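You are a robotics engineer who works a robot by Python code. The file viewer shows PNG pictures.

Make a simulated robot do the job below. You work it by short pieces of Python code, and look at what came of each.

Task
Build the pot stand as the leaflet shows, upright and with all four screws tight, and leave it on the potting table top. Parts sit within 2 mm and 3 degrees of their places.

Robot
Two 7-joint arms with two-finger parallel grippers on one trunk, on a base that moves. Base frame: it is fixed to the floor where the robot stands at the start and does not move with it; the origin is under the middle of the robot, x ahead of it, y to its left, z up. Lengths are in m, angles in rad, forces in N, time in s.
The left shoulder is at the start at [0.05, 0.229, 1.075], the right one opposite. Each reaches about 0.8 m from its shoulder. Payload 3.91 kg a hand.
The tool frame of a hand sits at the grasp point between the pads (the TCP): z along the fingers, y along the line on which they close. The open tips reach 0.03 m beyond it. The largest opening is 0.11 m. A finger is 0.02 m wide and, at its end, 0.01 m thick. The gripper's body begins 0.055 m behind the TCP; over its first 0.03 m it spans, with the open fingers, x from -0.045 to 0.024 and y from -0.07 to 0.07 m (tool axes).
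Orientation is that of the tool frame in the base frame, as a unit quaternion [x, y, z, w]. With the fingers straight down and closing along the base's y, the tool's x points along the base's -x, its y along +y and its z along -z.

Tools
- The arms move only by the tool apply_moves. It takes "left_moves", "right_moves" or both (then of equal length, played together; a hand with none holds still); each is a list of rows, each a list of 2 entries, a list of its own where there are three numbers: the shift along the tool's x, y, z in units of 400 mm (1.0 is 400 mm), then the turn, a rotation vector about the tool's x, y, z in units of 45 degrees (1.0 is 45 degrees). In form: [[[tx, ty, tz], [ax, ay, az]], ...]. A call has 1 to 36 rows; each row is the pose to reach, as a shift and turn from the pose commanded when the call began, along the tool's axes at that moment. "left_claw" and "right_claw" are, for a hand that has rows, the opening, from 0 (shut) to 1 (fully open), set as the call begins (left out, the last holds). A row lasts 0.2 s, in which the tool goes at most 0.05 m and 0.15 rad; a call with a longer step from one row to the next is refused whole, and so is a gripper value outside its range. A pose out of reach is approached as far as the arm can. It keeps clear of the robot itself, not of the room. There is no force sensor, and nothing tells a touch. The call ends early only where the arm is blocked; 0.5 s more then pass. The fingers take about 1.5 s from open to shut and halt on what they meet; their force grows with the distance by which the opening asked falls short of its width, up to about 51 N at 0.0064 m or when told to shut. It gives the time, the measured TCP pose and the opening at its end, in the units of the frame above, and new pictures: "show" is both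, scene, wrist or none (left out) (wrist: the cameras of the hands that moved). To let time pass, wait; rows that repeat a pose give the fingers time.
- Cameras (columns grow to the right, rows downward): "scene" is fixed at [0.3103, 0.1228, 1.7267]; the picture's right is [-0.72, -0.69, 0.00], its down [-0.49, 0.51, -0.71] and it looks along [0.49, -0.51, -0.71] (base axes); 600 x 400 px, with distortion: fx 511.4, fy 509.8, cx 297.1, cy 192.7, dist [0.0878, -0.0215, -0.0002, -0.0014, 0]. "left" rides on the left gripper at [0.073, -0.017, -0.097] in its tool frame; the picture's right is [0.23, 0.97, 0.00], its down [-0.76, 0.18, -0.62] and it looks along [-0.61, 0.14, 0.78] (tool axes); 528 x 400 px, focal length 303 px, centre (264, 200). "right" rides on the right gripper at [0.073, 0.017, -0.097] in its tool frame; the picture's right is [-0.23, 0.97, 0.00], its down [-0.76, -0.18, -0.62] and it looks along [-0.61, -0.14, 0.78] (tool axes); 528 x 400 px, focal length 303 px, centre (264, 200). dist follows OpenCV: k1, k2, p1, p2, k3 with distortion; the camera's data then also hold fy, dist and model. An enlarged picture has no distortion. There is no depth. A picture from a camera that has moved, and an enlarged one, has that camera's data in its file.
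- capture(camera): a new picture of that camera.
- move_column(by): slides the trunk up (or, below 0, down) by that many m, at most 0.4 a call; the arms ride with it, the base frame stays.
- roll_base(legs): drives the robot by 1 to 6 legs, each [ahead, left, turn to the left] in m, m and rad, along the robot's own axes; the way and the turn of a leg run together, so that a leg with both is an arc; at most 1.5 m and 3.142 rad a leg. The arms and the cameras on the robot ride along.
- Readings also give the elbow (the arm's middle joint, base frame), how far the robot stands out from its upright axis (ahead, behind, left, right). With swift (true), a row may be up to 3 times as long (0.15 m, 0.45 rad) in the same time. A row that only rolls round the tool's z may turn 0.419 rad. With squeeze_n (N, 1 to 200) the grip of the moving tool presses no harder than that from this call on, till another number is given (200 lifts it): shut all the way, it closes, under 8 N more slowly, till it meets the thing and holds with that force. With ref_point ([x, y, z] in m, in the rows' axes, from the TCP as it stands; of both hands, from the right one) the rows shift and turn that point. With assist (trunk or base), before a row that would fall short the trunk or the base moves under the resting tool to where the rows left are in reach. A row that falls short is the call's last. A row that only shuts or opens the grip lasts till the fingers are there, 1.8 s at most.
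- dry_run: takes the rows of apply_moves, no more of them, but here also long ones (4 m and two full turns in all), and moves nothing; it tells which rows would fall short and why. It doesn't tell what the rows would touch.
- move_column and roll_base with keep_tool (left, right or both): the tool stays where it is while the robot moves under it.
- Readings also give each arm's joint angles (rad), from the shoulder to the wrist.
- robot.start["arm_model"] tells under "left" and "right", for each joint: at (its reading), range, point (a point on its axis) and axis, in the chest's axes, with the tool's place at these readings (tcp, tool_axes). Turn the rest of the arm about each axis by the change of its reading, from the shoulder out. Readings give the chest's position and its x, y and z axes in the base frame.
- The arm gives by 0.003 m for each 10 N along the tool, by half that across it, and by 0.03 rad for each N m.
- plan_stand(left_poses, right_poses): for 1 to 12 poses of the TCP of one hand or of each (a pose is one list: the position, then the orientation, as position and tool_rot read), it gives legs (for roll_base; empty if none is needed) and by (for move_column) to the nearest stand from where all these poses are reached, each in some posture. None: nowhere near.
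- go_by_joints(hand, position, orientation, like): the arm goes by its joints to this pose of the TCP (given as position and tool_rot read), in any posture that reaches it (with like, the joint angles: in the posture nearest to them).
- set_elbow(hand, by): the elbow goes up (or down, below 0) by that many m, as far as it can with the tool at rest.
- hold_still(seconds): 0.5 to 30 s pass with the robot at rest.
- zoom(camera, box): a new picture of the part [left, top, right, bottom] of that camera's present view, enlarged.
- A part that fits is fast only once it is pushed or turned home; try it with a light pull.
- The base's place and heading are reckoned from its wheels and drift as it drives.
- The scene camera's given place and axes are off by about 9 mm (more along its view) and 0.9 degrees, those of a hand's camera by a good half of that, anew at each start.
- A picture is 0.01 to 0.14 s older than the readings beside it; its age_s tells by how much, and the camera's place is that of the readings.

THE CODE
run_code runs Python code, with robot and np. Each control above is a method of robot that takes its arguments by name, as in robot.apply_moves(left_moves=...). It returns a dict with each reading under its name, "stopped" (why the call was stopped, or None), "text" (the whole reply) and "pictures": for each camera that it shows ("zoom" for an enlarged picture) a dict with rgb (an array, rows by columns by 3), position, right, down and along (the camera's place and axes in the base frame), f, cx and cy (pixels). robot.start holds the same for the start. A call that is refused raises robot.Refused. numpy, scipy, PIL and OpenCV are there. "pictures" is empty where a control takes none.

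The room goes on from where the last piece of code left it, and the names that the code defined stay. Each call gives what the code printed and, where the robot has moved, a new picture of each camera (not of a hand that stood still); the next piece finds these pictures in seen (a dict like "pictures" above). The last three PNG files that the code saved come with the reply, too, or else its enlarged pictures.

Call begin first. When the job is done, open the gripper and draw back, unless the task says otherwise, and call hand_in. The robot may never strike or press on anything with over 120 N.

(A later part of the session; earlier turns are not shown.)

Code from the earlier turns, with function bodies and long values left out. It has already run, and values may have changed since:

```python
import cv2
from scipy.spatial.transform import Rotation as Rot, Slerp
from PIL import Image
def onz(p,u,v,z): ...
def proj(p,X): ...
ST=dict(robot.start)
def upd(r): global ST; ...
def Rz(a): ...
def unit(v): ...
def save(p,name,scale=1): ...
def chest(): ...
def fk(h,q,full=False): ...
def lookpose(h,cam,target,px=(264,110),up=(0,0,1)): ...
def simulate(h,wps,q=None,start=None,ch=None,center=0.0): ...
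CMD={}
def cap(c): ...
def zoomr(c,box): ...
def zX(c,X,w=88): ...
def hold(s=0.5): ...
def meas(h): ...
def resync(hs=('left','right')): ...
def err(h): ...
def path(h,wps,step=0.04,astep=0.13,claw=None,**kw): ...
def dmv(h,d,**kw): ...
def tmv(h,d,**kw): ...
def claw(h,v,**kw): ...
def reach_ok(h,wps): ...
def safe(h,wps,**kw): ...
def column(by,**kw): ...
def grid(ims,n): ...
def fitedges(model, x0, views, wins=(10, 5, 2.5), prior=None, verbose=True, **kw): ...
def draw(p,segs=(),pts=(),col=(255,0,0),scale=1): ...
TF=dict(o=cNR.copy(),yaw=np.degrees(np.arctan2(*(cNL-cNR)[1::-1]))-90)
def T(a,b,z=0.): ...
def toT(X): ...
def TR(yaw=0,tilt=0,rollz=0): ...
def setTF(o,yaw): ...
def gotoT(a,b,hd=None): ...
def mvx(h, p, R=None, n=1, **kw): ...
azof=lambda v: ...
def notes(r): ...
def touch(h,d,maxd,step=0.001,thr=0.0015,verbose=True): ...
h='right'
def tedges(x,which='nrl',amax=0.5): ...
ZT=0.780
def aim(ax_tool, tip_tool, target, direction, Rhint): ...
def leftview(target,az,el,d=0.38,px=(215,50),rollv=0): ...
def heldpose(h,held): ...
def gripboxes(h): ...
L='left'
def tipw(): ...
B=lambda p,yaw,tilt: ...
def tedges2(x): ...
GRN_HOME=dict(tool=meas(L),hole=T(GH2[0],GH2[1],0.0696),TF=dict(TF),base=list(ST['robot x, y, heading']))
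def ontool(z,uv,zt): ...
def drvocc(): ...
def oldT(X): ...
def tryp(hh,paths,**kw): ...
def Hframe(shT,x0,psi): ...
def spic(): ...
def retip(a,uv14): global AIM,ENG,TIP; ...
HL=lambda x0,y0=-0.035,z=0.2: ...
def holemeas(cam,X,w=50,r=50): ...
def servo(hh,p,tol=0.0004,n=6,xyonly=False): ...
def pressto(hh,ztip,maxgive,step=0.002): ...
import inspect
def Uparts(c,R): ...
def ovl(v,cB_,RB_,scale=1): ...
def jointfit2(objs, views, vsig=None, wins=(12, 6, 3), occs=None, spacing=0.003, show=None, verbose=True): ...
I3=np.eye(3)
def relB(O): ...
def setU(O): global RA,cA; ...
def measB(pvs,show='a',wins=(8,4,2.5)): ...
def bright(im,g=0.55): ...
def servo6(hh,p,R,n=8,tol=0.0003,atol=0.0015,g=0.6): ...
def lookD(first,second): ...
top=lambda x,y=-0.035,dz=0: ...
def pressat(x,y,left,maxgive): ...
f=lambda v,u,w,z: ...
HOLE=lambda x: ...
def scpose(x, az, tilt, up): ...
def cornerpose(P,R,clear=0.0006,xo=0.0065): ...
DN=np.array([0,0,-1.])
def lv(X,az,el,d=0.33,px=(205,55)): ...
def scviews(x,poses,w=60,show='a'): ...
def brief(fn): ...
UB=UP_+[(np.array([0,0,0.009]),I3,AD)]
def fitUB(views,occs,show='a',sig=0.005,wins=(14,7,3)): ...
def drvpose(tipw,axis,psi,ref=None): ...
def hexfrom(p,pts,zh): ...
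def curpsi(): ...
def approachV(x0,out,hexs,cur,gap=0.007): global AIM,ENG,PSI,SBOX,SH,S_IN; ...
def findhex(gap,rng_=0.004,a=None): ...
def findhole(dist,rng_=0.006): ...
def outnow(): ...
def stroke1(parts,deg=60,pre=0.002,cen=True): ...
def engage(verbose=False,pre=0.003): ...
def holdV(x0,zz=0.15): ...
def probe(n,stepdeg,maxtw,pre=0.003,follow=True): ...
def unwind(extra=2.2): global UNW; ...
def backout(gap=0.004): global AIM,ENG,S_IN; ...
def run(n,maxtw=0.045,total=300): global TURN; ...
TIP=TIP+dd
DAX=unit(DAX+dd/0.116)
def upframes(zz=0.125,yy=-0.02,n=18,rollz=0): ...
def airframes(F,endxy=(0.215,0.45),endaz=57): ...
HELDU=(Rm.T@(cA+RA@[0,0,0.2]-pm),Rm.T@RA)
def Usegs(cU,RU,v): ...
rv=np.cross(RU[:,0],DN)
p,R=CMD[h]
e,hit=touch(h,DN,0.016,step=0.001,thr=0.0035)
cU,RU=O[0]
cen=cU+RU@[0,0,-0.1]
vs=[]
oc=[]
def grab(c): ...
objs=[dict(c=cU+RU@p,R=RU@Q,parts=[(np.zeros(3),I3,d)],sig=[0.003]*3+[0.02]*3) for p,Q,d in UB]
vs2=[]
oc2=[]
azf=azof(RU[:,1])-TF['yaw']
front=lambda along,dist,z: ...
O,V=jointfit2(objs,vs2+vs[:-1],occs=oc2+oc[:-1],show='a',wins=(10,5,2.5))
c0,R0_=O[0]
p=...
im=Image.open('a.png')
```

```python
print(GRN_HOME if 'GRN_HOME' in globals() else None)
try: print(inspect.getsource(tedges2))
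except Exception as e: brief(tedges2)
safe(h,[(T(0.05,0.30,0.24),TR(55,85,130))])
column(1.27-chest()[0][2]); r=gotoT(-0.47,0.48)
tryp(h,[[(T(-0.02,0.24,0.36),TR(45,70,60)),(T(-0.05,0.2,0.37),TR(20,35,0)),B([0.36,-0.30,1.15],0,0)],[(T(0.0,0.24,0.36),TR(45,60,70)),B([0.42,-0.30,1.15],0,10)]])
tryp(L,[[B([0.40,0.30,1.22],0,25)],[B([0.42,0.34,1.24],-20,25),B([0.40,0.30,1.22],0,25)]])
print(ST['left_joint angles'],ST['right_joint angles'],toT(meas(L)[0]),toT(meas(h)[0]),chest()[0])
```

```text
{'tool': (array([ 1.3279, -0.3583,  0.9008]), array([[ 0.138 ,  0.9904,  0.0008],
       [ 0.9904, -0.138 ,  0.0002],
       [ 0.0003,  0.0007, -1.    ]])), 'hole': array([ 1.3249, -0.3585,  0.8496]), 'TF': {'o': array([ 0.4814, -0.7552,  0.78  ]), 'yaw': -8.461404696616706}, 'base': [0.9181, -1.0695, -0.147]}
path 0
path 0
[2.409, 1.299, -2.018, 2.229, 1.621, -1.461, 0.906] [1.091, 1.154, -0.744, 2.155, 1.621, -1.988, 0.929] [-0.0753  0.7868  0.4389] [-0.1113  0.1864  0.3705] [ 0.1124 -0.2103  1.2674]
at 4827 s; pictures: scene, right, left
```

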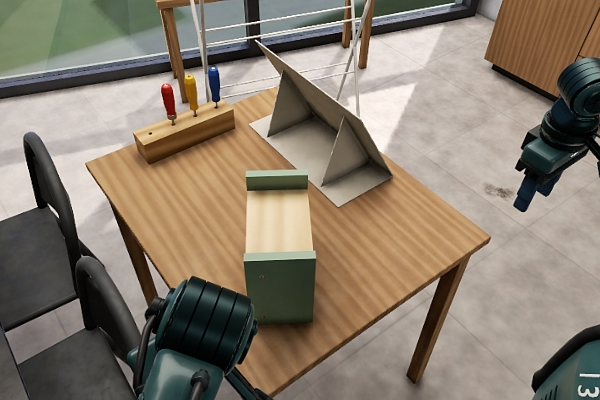

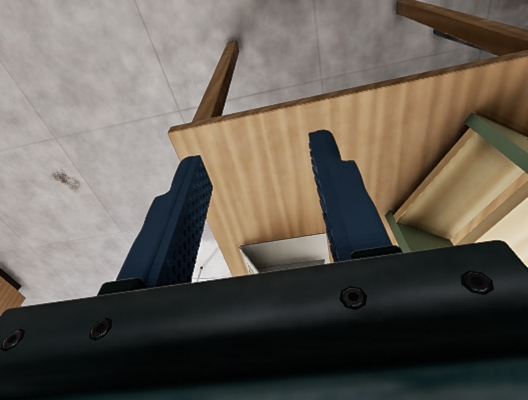

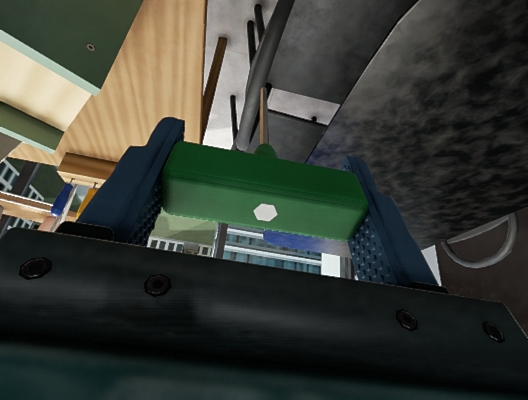

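```python
print(toT(ST['left_elbow']),toT(ST['right_elbow']),{k:v for k,v in ST.items() if 'out' in k or 'stand' in k})
for a_,b_ in [(-0.46,0.25),(-0.365,0.10),(-0.365,-0.37)]:
    r=gotoT(a_,b_); print(r.get('stopped'),notes(r),np.round(toT([*ST['robot x, y, heading'][:2],0]),3),np.degrees(ST['robot x, y, heading'][2])-TF['yaw'])
    if r.get('stopped'): break
v=cap(L); x0=[TF['o'][0],TF['o'][1],np.radians(TF['yaw'])]; save(draw(v,tedges(x0,'nr'),scale=1.5),'a')
```

```text
[-0.352   1.0062  0.5546] [-0.2902 -0.0272  0.4346] {'stands out': [0.42, 0.295, 0.589, 0.579], "right joints allow a turn about the tool's z of": [1.92, -3.84], "left joints allow a turn about the tool's z of": [3.84, -2.094], 'right hand out of reach, approached as far as the arm can': 'row 4 (row 4: joint 2, 7 at its end (1 is at the shoulder); short by 0.025 m and 0.0 rad)', 'left hand out of reach, approached as far as the arm can': 'row 1'}
None [] [-0.456  0.251 -0.78 ] 0.3467907427703736
None [] [-0.371  0.103 -0.78 ] 0.6332696403357856
None [] [-0.365 -0.374 -0.78 ] 1.0343400969273615
at 4839 s; pictures: scene, right, left, a.png
```

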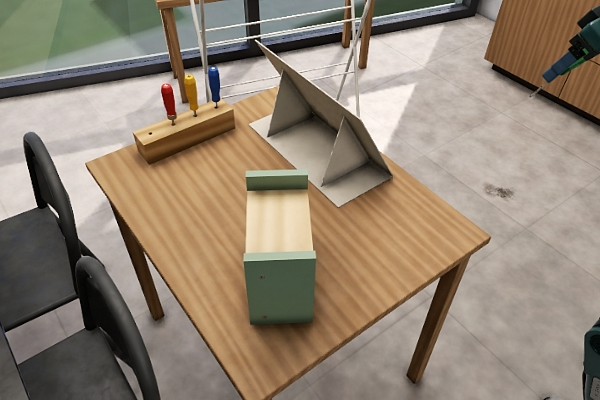

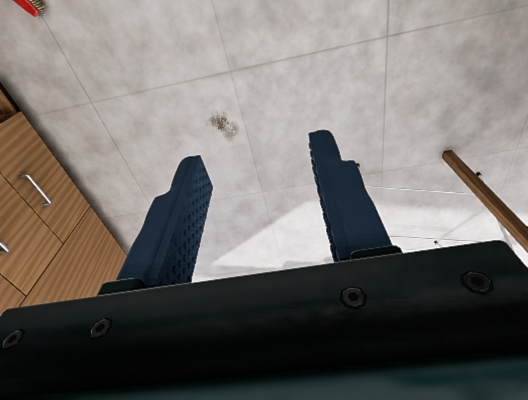

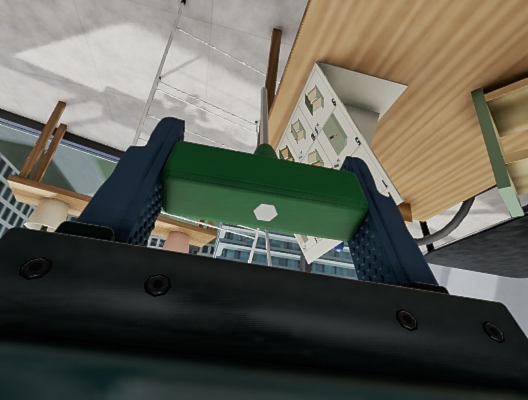

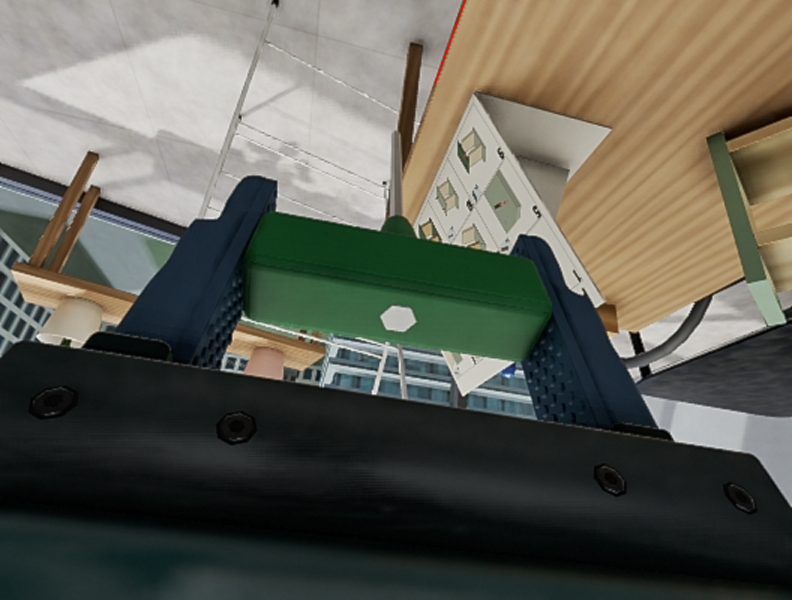

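```python
r=gotoT(-0.05,-0.37); print(r.get('stopped'),notes(r))
Lc=T(0.46,0.10,0.12); found=None
for hh_,az,el,d,px in [(L,60,30,0.42,(110,65)),(L,50,35,0.42,(100,65)),(h,80,30,0.45,(264,60)),(h,70,35,0.45,(264,60)),(L,45,40,0.42,(100,60))]:
    a_=np.radians(TF['yaw']+az); e_=np.radians(el); dv=np.array([np.cos(a_)*np.cos(e_),np.sin(a_)*np.cos(e_),-np.sin(e_)])
    pv=lookpose(hh_,Lc-dv*d,Lc,px=px); ok,t=reach_ok(hh_,[pv]); print(hh_,az,el,ok,np.round(toT(pv[0]),3),np.round(toT(pv[0]+pv[1]@TIP),3),simulate(hh_,[pv])[1:])
```

```text
None []
left 60 30 True [ 0.284 -0.094  0.312] [ 0.284 -0.014  0.228] (np.float64(1.8918590408652442e-08), np.float64(0.11702119198350891))
left 50 35 True [ 0.261 -0.046  0.334] [0.268 0.027 0.244] (np.float64(2.9181987261999187e-08), np.float64(0.06616174243293438))
right 80 30 True [ 0.413 -0.164  0.332] [ 0.429 -0.082  0.252] (np.float64(3.307411413914416e-08), np.float64(0.050009776964225594))
right 70 35 True [ 0.375 -0.133  0.355] [ 0.402 -0.062  0.267] (np.float64(8.677113924663995e-10), np.float64(0.034733760574381156))
left 45 40 True [ 0.263 -0.014  0.355] [0.272 0.053 0.261] (np.float64(1.811772259624825e-08), np.float64(0.0843000734492958))
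at 4841 s; pictures: scene, right, left
```

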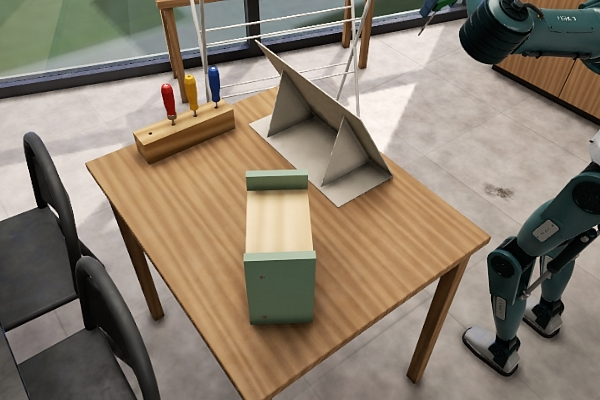

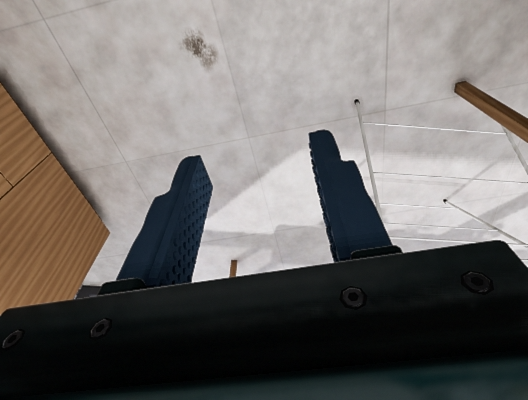

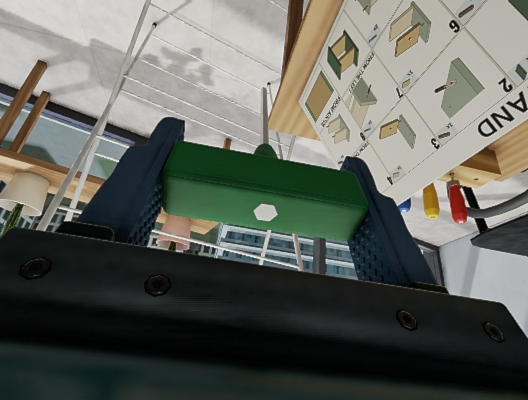

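```python
z=zoomr(L,[280,0,480,151.5]); v=cap(L)
# rectify with a virtual camera square on the sheet
def rectify(p,c,ex,ey,w,hh,res=2400):
    X,Y=np.meshgrid(np.linspace(-w/2,w/2,int(w*res)),np.linspace(-hh/2,hh/2,int(hh*res))); P=c+X.reshape(-1,1)*ex+Y.reshape(-1,1)*ey
    uv=proj(p,P).astype(np.float32); return cv2.remap(p['rgb'],uv[:,0].reshape(X.shape),uv[:,1].reshape(X.shape),cv2.INTER_CUBIC)
Rt=Rz(TF['yaw']); ey=unit(Rt@[0,-0.12,-0.265]); ex=Rt@np.array([1.,0,0])
z1=zoomr(L,[295,10,395,86]); z2=zoomr(L,[290,65,390,141])
c=T(0.55,0.075,0.07)
ims=[rectify(k,c,ex,ey,0.30,0.2) for k in (z,z1,z2)]
m=np.where(ims[1].any(2,keepdims=True),ims[1],np.where(ims[2].any(2,keepdims=True),ims[2],ims[0])); save(m,'a',2)
```

```text
at 4841 s; pictures: a.png
```

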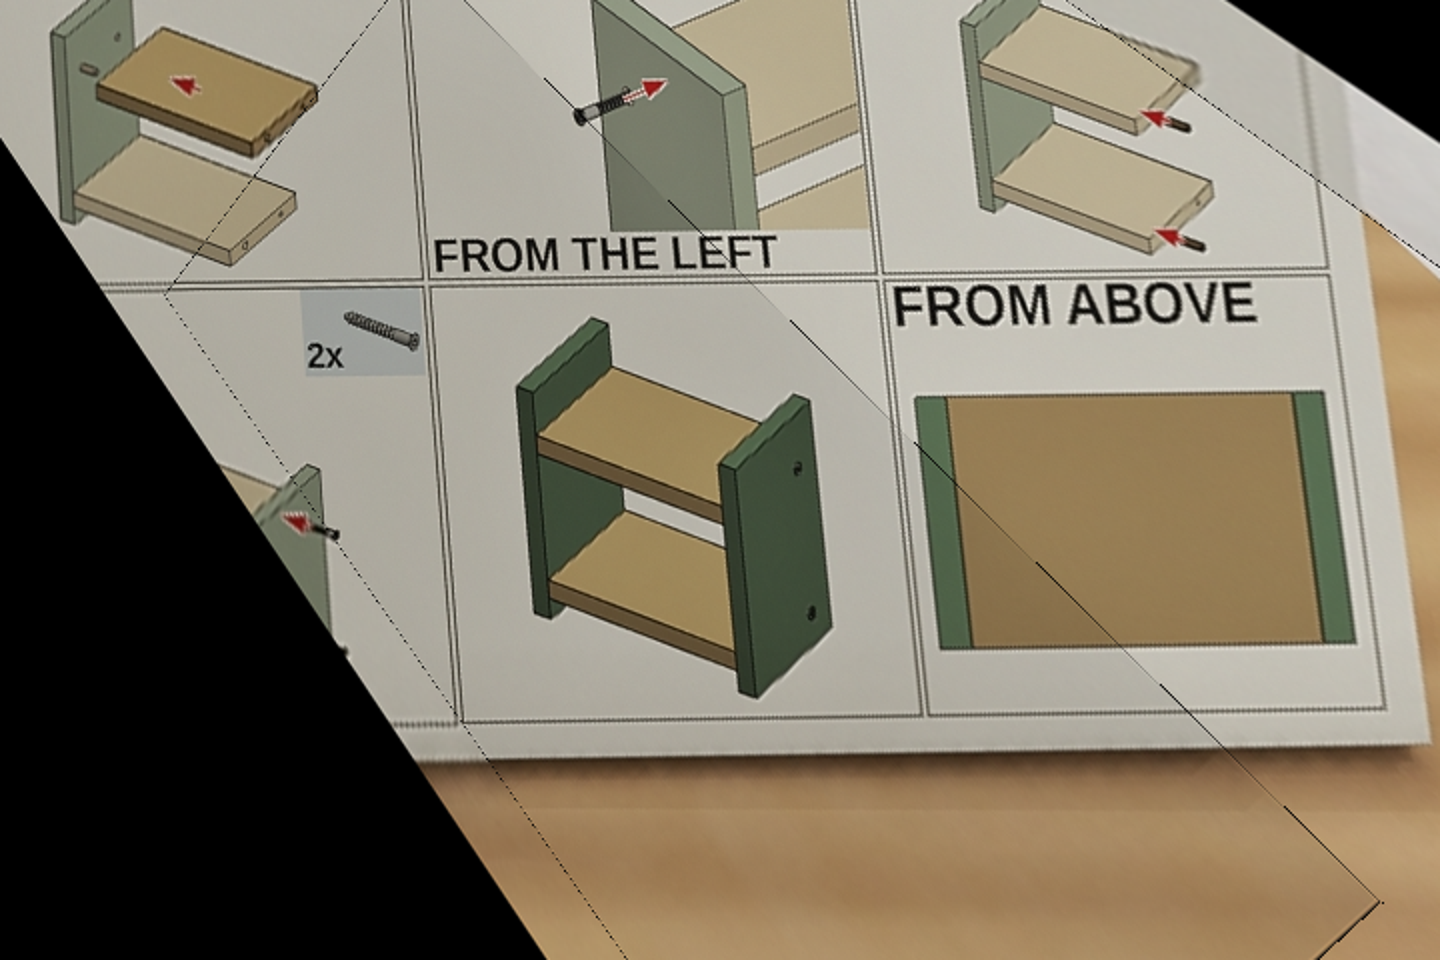

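```python
safe(h,[B([0.2,-0.4,0.9],0,0),B([0.05,-0.38,0.68],0,0)])
w=[B([0.36,0.45,1.26],-30,15),B([0.31,0.54,1.27],-60,0)]; print(reach_ok(L,w),simulate(L,w))
safe(L,w); print(ST['left_joint angles'],toT(ST['left_elbow']),toT(ST['right_elbow']),ST['stands out'],chest()[0],toT(tipw()))
```

```text
(True, 'every row is in reach') (array([ 2.6163,  1.5547, -1.9568,  1.6106,  1.6192, -2.0071, -0.9769]), np.float64(0.07874422261629399), np.float64(0.0))
[0.497, 1.892, -0.166, 1.632, 1.887, -1.888, -1.038] [-0.0333  0.1539  0.5782] [ 0.019  -0.8821  0.3634] [0.366, 0.295, 0.622, 0.575] [ 0.4233 -1.11    1.2675] [0.2493 0.1788 0.3747]
at 4851 s; pictures: scene, right, left
```

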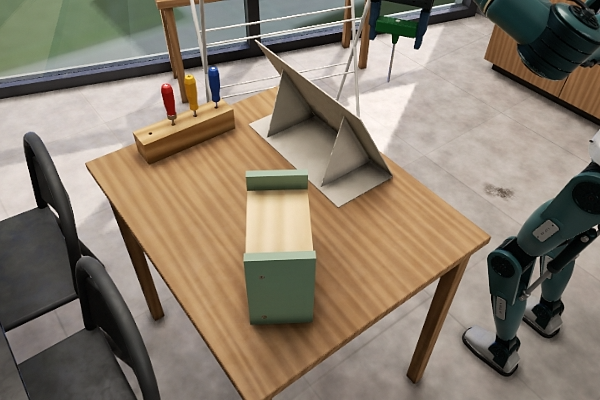

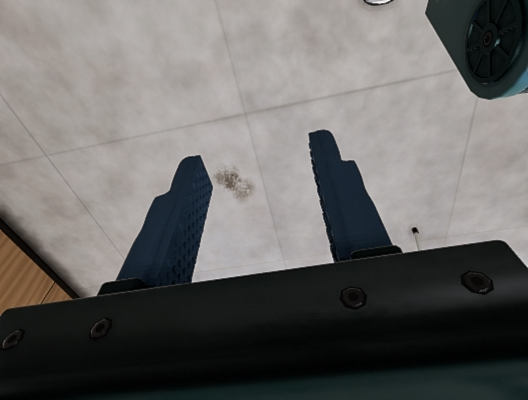

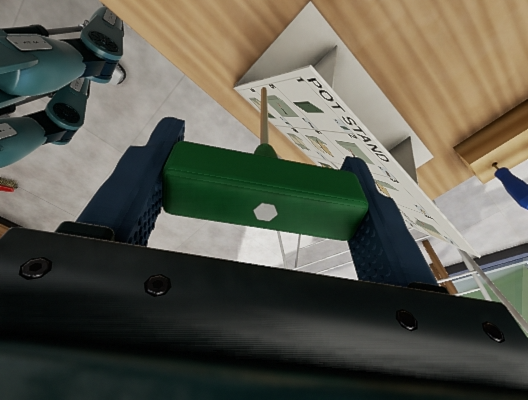

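```python
r=upd(robot.set_elbow(hand='right',by=-0.12)); resync(); print(notes(r),toT(ST['right_elbow']),ST['stands out'])
for a_,b_ in [(0.15,-0.33),(0.33,-0.29)]:
    r=gotoT(a_,b_); print(r.get('stopped'),notes(r),np.round(toT([*ST['robot x, y, heading'][:2],0]),3),np.degrees(ST['robot x, y, heading'][2])-TF['yaw'])
    if r.get('stopped'): break
v=cap(L); x0=[TF['o'][0],TF['o'][1],np.radians(TF['yaw'])]; save(draw(v,tedges2(x0),pts=[T(0.7765,0.517,0.0696),T(0.777,0.312,0.0696)],scale=2),'a')
```

```text
['right hand out of reach, approached as far as the arm can: row 1'] [-0.2007 -0.7334  0.3062] [0.366, 0.295, 0.622, 0.436]
None [] [ 0.156 -0.327 -0.78 ] 1.2062274354666087
None [] [ 0.328 -0.292 -0.78 ] 1.1489316559535263
at 4859 s; pictures: scene, right, left, a.png
```

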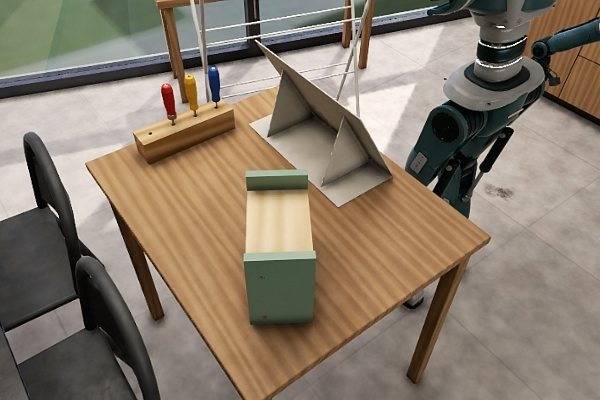

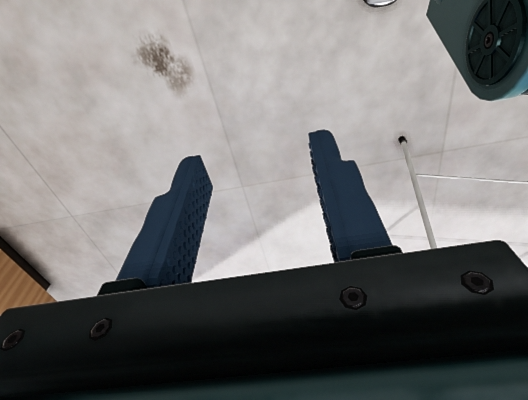

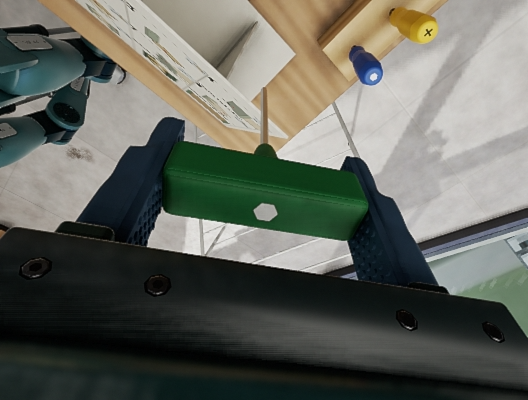

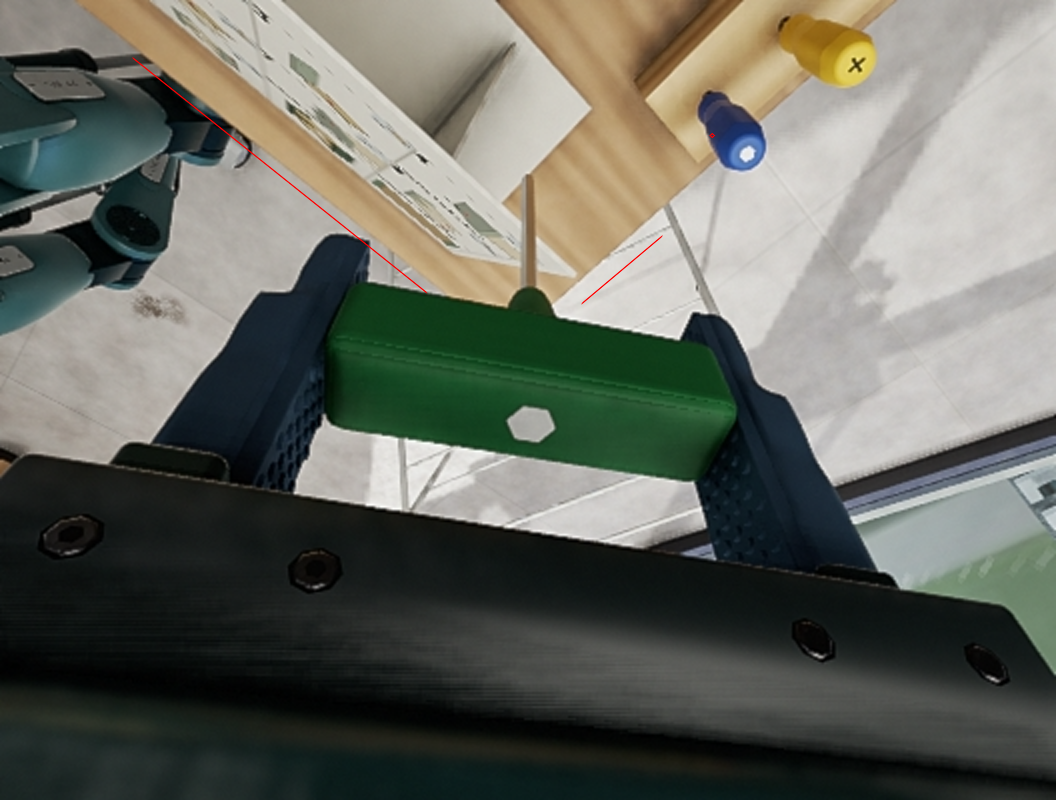

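```python
o0=T(-0.022,0.016); x=fitedges(lambda x,k:tedges2(x),[o0[0],o0[1],np.radians(TF['yaw'])],[v],wins=(10,5,2.5),prior=[0.03,0.03,0.02])
print(toT([x[0],x[1],ZT]),np.degrees(x[2])-TF['yaw']); TF_OLD={k:(np.copy(val) if k=='o' else val) for k,val in TF.items()}
setTF([x[0],x[1],ZT],float(np.degrees(x[2])))
save(draw(v,tedges2(x),pts=[T(0.777,0.312,0.0696),T(0.777,0.312,0.195),T(0.777,0.38,0.0696)],scale=2),'a'); print(toT([*ST['robot x, y, heading'][:2],0]),np.degrees(ST['robot x, y, heading'][2])-TF['yaw'])
```

```text
fit n 73 med 0.11 inl 0.99
[-0.0209  0.0043  0.    ] 0.5915646456095054
[ 0.3459 -0.2998 -0.78  ] 0.5573670103440209
at 4859 s; pictures: a.png
```

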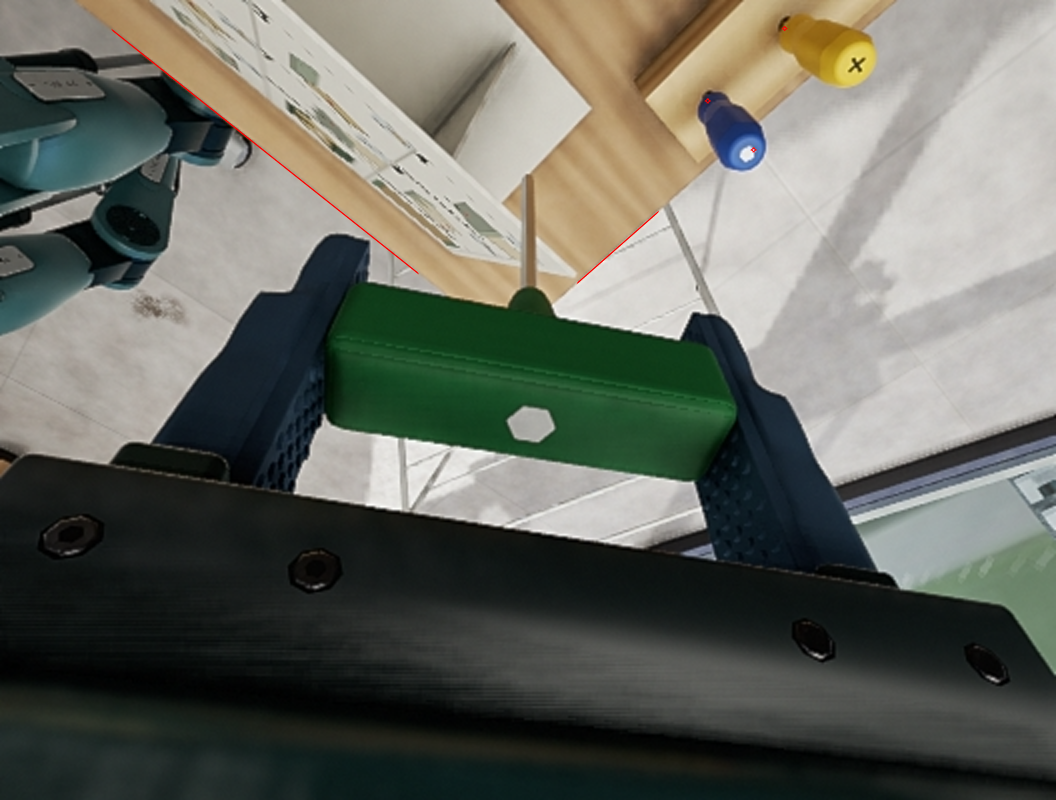

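```python
for a_,b_ in [(0.42,-0.267),(0.478,-0.247)]:
    r=gotoT(a_,b_); print(r.get('stopped'),notes(r),np.round(toT([*ST['robot x, y, heading'][:2],0]),3),np.degrees(ST['robot x, y, heading'][2])-TF['yaw'])
    if r.get('stopped'): break
GH=T(0.7765,0.517,0.0696)
def gpose(up,hole=None,az=-89.6):
    hole=GH if hole is None else hole; R=TR(az,0); return aim(DAX,TIP,hole+[0,0,up],DN,R)
w=[(T(0.76,0.40,0.42),TR(-68,0)),(T(0.76,0.48,0.36),TR(-75,0)),gpose(0.13),gpose(0.02),gpose(-0.064)]
print(reach_ok(L,w),ST['left_joint angles'],chest()[0]); c,C=chest()
for dz in (0,-0.047):
    q=np.array(ST['left_joint angles']); ch=(c+[0,0,dz],C); st=(CMD[L][0]+[0,0,dz],CMD[L][1])
    for k in (2,3,4,5):
        q2,we,wm=simulate(L,w[:k],ch=ch,start=st); J=[toT(ch[0]+C@p) for p in fk(L,q2,True)[2]]; print(dz,k,np.round(q2,2),round(we,4),round(wm,2),'sh',np.round(J[1],2),'el',np.round(J[3],2),'wr',np.round(J[5],2))
```

```text
None [] [ 0.417 -0.272 -0.78 ] 0.7292543488832681
None [] [ 0.481 -0.246 -0.78 ] 0.7292543488832681
(True, 'every row is in reach') [0.497, 1.89, -0.164, 1.632, 1.885, -1.89, -1.037] [ 0.9449 -1.0465  1.2681]
0 2 [ 0.64  1.67 -0.55  1.02  1.59 -1.69 -1.92] 0.0 0.13 sh [ 0.53 -0.02  0.49] el [0.53 0.29 0.51] wr [0.76 0.48 0.55]
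0 3 [ 0.78  1.42 -0.41  0.75  1.21 -1.72 -2.34] 0.0 0.13 sh [ 0.53 -0.02  0.49] el [0.58 0.29 0.46] wr [0.78 0.51 0.51]
0 4 [ 0.52  1.34 -0.43  0.66  1.36 -1.45 -2.36] 0.0 0.13 sh [ 0.53 -0.02  0.49] el [0.58 0.28 0.43] wr [0.78 0.51 0.4 ]
0 5 [ 0.68  1.13 -0.5   0.32  1.24 -1.3  -2.54] 0.0 0.13 sh [ 0.53 -0.02  0.49] el [0.63 0.26 0.39] wr [0.78 0.51 0.31]
-0.047 2 [ 0.24  1.68 -0.02  0.96  1.53 -1.81 -1.94] 0.0 0.11 sh [ 0.53 -0.02  0.44] el [0.54 0.29 0.48] wr [0.76 0.48 0.55]
-0.047 3 [-0.48  1.79  0.26  0.71  1.86 -1.56 -2.35] 0.0 0.11 sh [ 0.53 -0.02  0.44] el [0.58 0.28 0.5 ] wr [0.78 0.51 0.51]
-0.047 4 [-0.88  1.76  0.32  0.73  2.09 -1.28 -2.38] 0.0 0.11 sh [ 0.53 -0.02  0.44] el [0.59 0.29 0.47] wr [0.78 0.51 0.4 ]
-0.047 5 [-1.15  1.91  0.13  0.62  2.74 -1.04 -2.58] 0.0934 0.0 sh [ 0.53 -0.02  0.44] el [0.63 0.28 0.47] wr [0.79 0.51 0.36]
at 4863 s; pictures: scene, right, left
```

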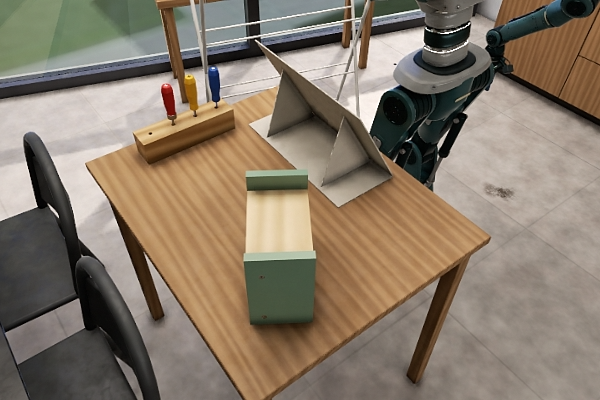

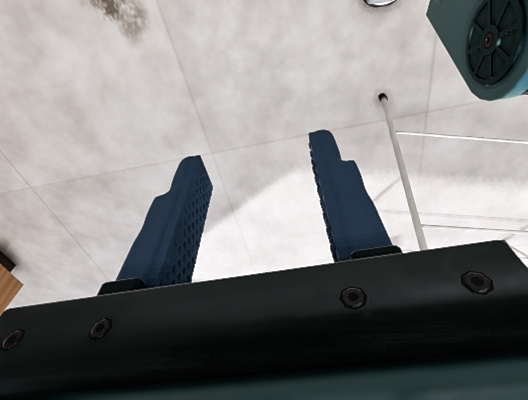

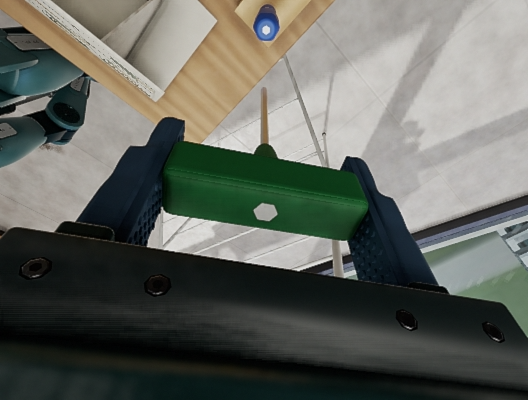

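```python
DAX=unit([-0.009,-0.006,1])
safe(L,[(T(0.76,0.40,0.42),TR(-68,0)),(T(0.76,0.48,0.38),TR(-75,0)),gpose(0.15)],step=0.025); v1=cap(L); z1=zX(L,GH,80)
print(ST['left_joint angles'],chest()[0],toT(ST['left_elbow']))
pts=[GH,T(0.777,0.4475,0.0696),T(0.777,0.4475,0.195)]
save(np.hstack([draw(v1,pts=pts,scale=1.5),draw(z1,pts=pts,scale=1.5)]),'a')
```

```text
[0.846, 1.358, -0.248, 0.712, 0.998, -1.827, -2.398] [ 0.9447 -1.0444  1.2669] [0.5925 0.2872 0.4567]
at 4866 s; pictures: scene, left, a.png
```

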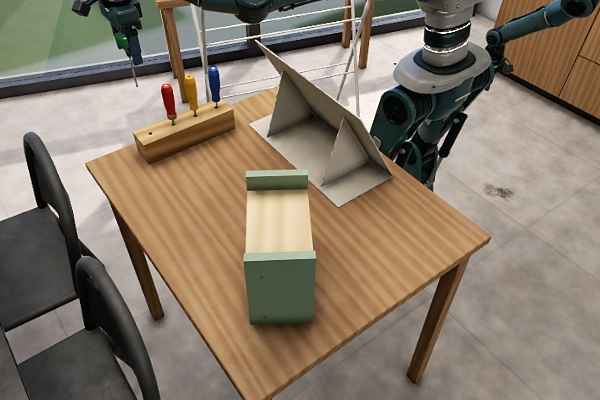

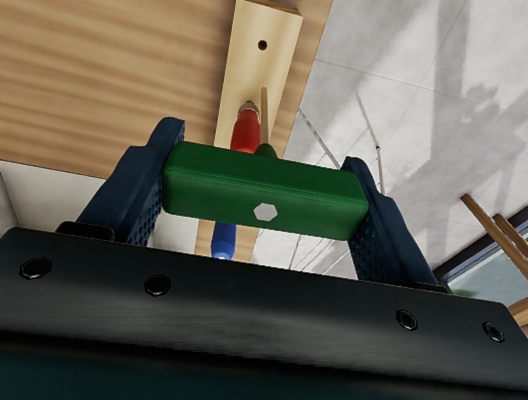

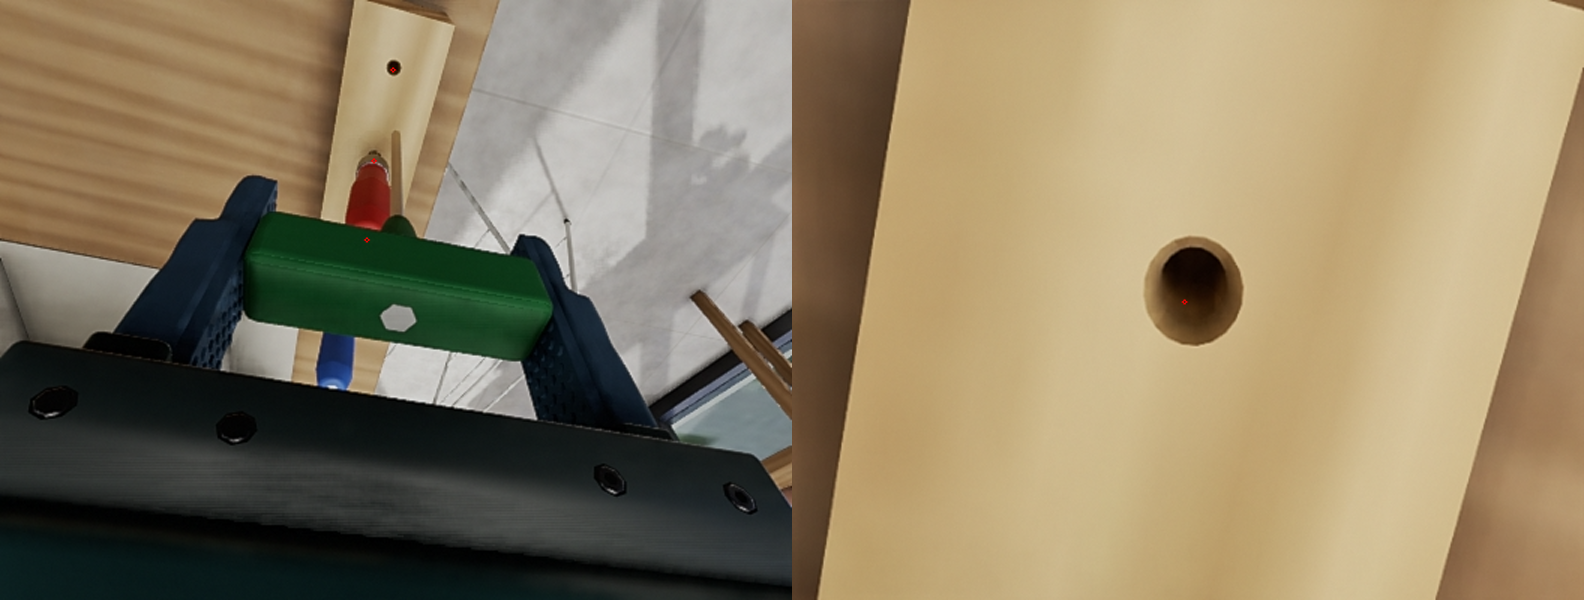

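```python
GH=onz(z1,(1194-792+.5)/1.5-.5,(290.5+.5)/1.5-.5,GH[2]); print(toT(GH))
safe(L,[gpose(0.06)],step=0.02); mvx(L,*gpose(0.015),step=0.012)
z2=zoomr(L,[231,57,297,107]); pm,Rm=meas(L); print(err(L),(tipw()-GH)*1000,ST['left_joint angles'],chest()[0])
save(grid([draw(z2,pts=[GH,tipw(),tipw()+Rm@DAX*(tipw()[2]-GH[2])]),zX('scene',GH+[0,0,0.08],130)['rgb']],2),'a')
```

```text
[0.7773 0.5183 0.0696]
(array([1.0332, 0.7953, 0.2405]), array([ 3.4864, -2.6098, -2.3935])) [ 1.1898  0.0885 14.78  ] [0.506, 1.251, -0.176, 0.616, 1.126, -1.525, -2.412] [ 0.9447 -1.0444  1.2669]
at 4871 s; pictures: scene, left, a.png
```

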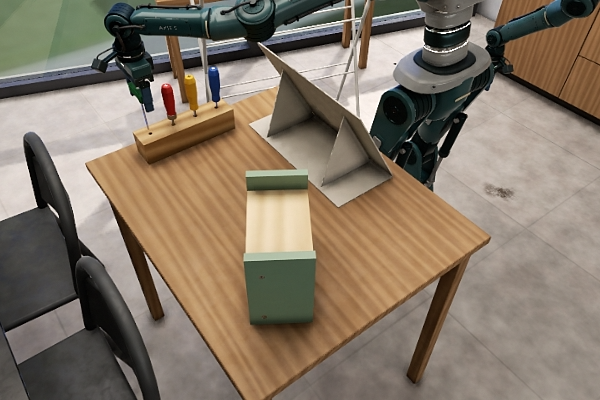

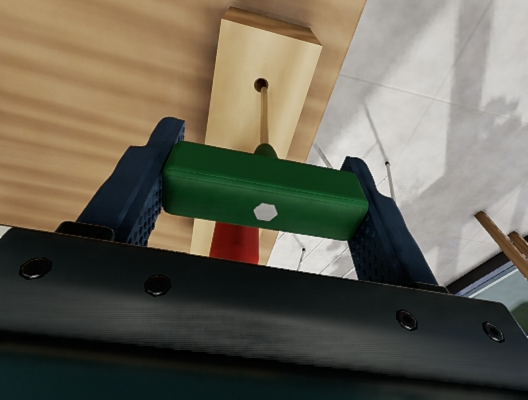

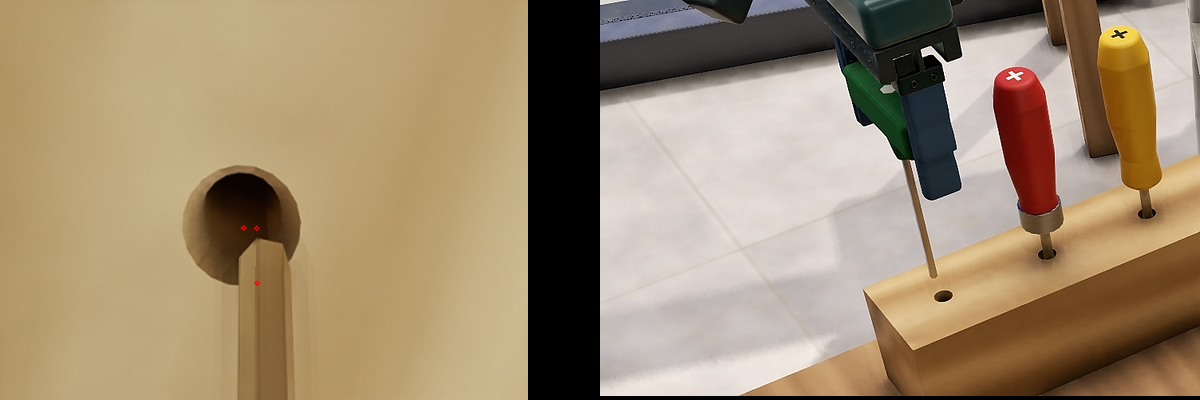

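```python
T0=TIP.copy(); TIP=ontool(z2,(264.0,263.0),TIP[2]); DAX=unit(DAX+(TIP-T0)/0.116); GH=onz(z2,241.5,225,GH[2]); print(TIP,DAX,toT(GH))
p,R=gpose(0.006); mvx(L,p,R,step=0.005); print(servo(L,p,n=4,xyonly=True),(tipw()-GH)*1000)
z3=zoomr(L,[231,57,297,107])
log=[]
for k in range(14):
    r=dmv(L,[0,0,-0.004]); e=err(L)[0]; log.append((round(float((tipw()-GH)[2]*1000),1),np.round(e,1).tolist()))
    if e[2]>4 or r.get('stopped'): break
print(log)
save(grid([z3['rgb'],cap(L)['rgb'],zX('scene',GH+[0,0,0.08],130)['rgb']],3),'a')
```

```text
[ 0.0024 -0.0009  0.1159] [ 0.0067 -0.0039  1.    ] [0.7771 0.5185 0.0696]
[0.  0.7 0.4] [-0.3906  1.0091  6.4442]
[(0.9, [0.3, -0.3, -0.8]), (-2.7, [0.4, 0.2, -0.4]), (-6.7, [0.7, 0.7, -0.5]), (-9.9, [-0.0, 0.2, 0.3]), (-13.0, [1.9, -0.3, 1.2]), (-17.2, [1.1, -0.3, 1.1]), (-22.6, [1.4, 0.5, -0.3]), (-25.6, [1.5, -0.7, 0.7]), (-29.7, [0.7, 0.1, 0.5]), (-33.7, [0.9, 0.7, 0.5]), (-37.4, [1.2, 0.2, 0.8]), (-41.4, [1.0, -0.5, 0.8]), (-45.9, [1.3, -0.5, 0.3]), (-50.1, [2.1, -0.0, 0.2])]
at 4892 s; pictures: scene, left, a.png
```

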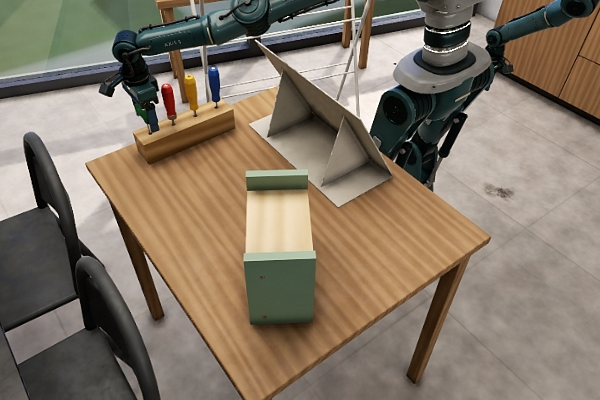

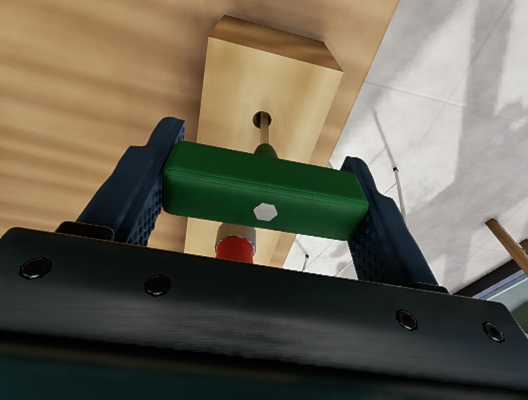

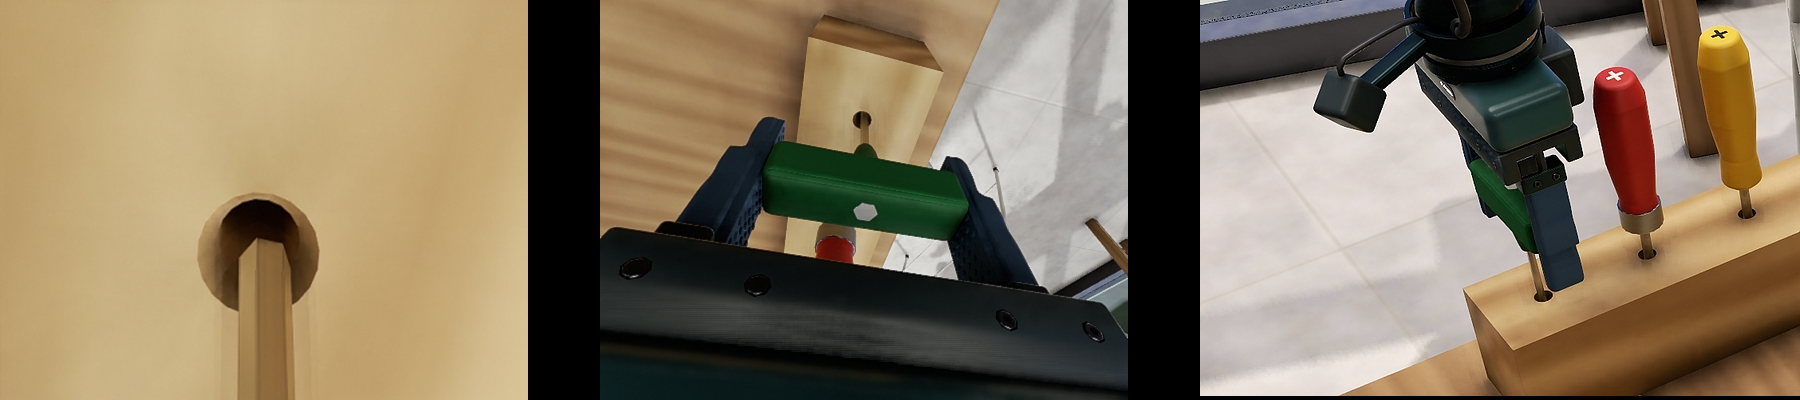

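```python
dmv(L,[0,0,-0.008],step=0.003); e,hit=touch(L,DN,0.012,step=0.001,thr=0.0025); print(hit,(tipw()-GH)*1000,tipw()[2],ST['left_joint angles'])
if hit:
    dmv(L,[0,0,e*0.8]); w=claw(L,0.92); print(w); c1=cap(L)
    dmv(L,[0,0,0.05],step=0.01); dmv(L,[0,0,0.07],step=0.02)
save(grid([cap(L)['rgb'],zX('scene',GH+[0,0,0.06],130)['rgb']],2),'a')
```

```text
NOTE ['left hand out of reach, approached as far as the arm can: row 1 (row 1: the arm is stretched; short by 0.003 m and 0.0 rad)']
touch [-0.5, 0.4, -0.9, -0.2, -0.8, -0.2, 0.6, -0.1, 0.9, 2.3, 3.6] at [ 1.3299 -0.3272  0.9018]
True [ -1.226   -2.267  -63.6784] 0.7859215754889932 [0.763, 1.068, -0.187, 0.206, 0.88, -1.342, -2.615]
0.1012
at 4911 s; pictures: scene, left, a.png
```

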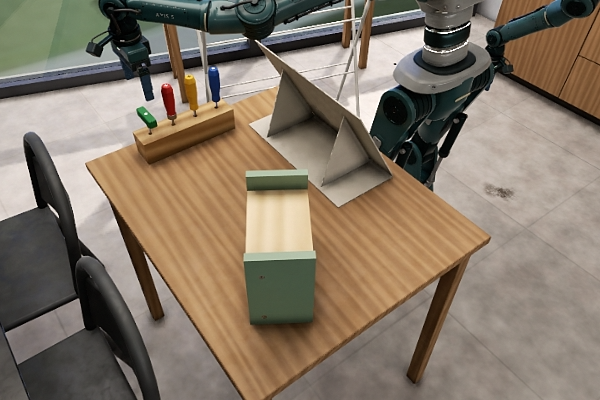

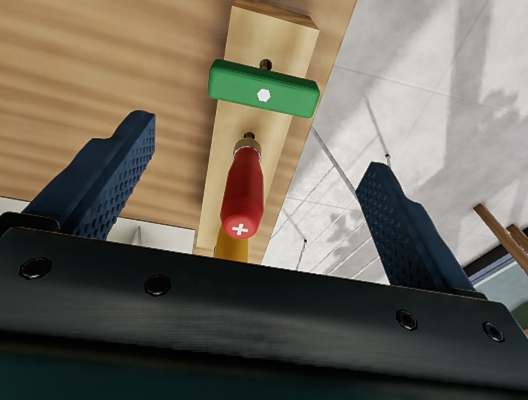

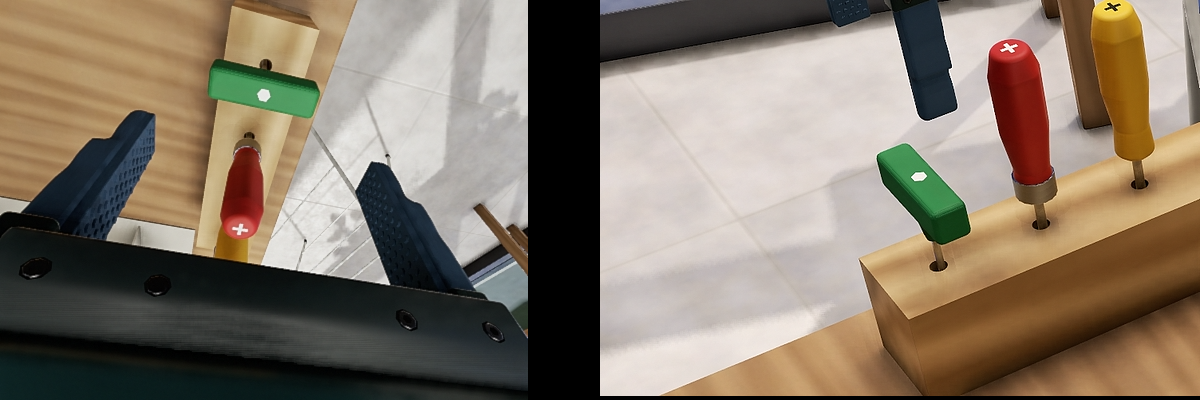

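```python
safe(L,[(T(0.777,0.515,0.32),CMD[L][1]),(T(0.76,0.48,0.38),TR(-75,0)),B([0.28,0.56,1.25],-60,0)],step=0.025,claw=1.0)
for a_,b_ in [(0.40,-0.275),(0.15,-0.36),(-0.03,-0.39)]:
    r=gotoT(a_,b_); print(r.get('stopped'),notes(r))
    if r.get('stopped'): break
tryp(L,[[B([0.36,0.45,1.26],-30,15),B([0.40,0.30,1.22],0,25)],[B([0.36,0.45,1.26],-30,15)]]); claw(h,1.0)
hold(2.0)
s=cap('scene'); s0=robot.start['pictures']['scene']['rgb']
save(np.hstack([cv2.resize(s0,None,fx=1.5,fy=1.5),cv2.resize(s['rgb'],None,fx=1.5,fy=1.5)]),'a'); save(zoomr('scene',[190,155,370,340]),'b',1.5)
print(ST['left_grip_width'],ST['right_grip_width'])
```

```text
None []
None []
None []
path 0
0.1101 0.1099
at 4929 s; pictures: scene, right, left, a.png, b.png
```

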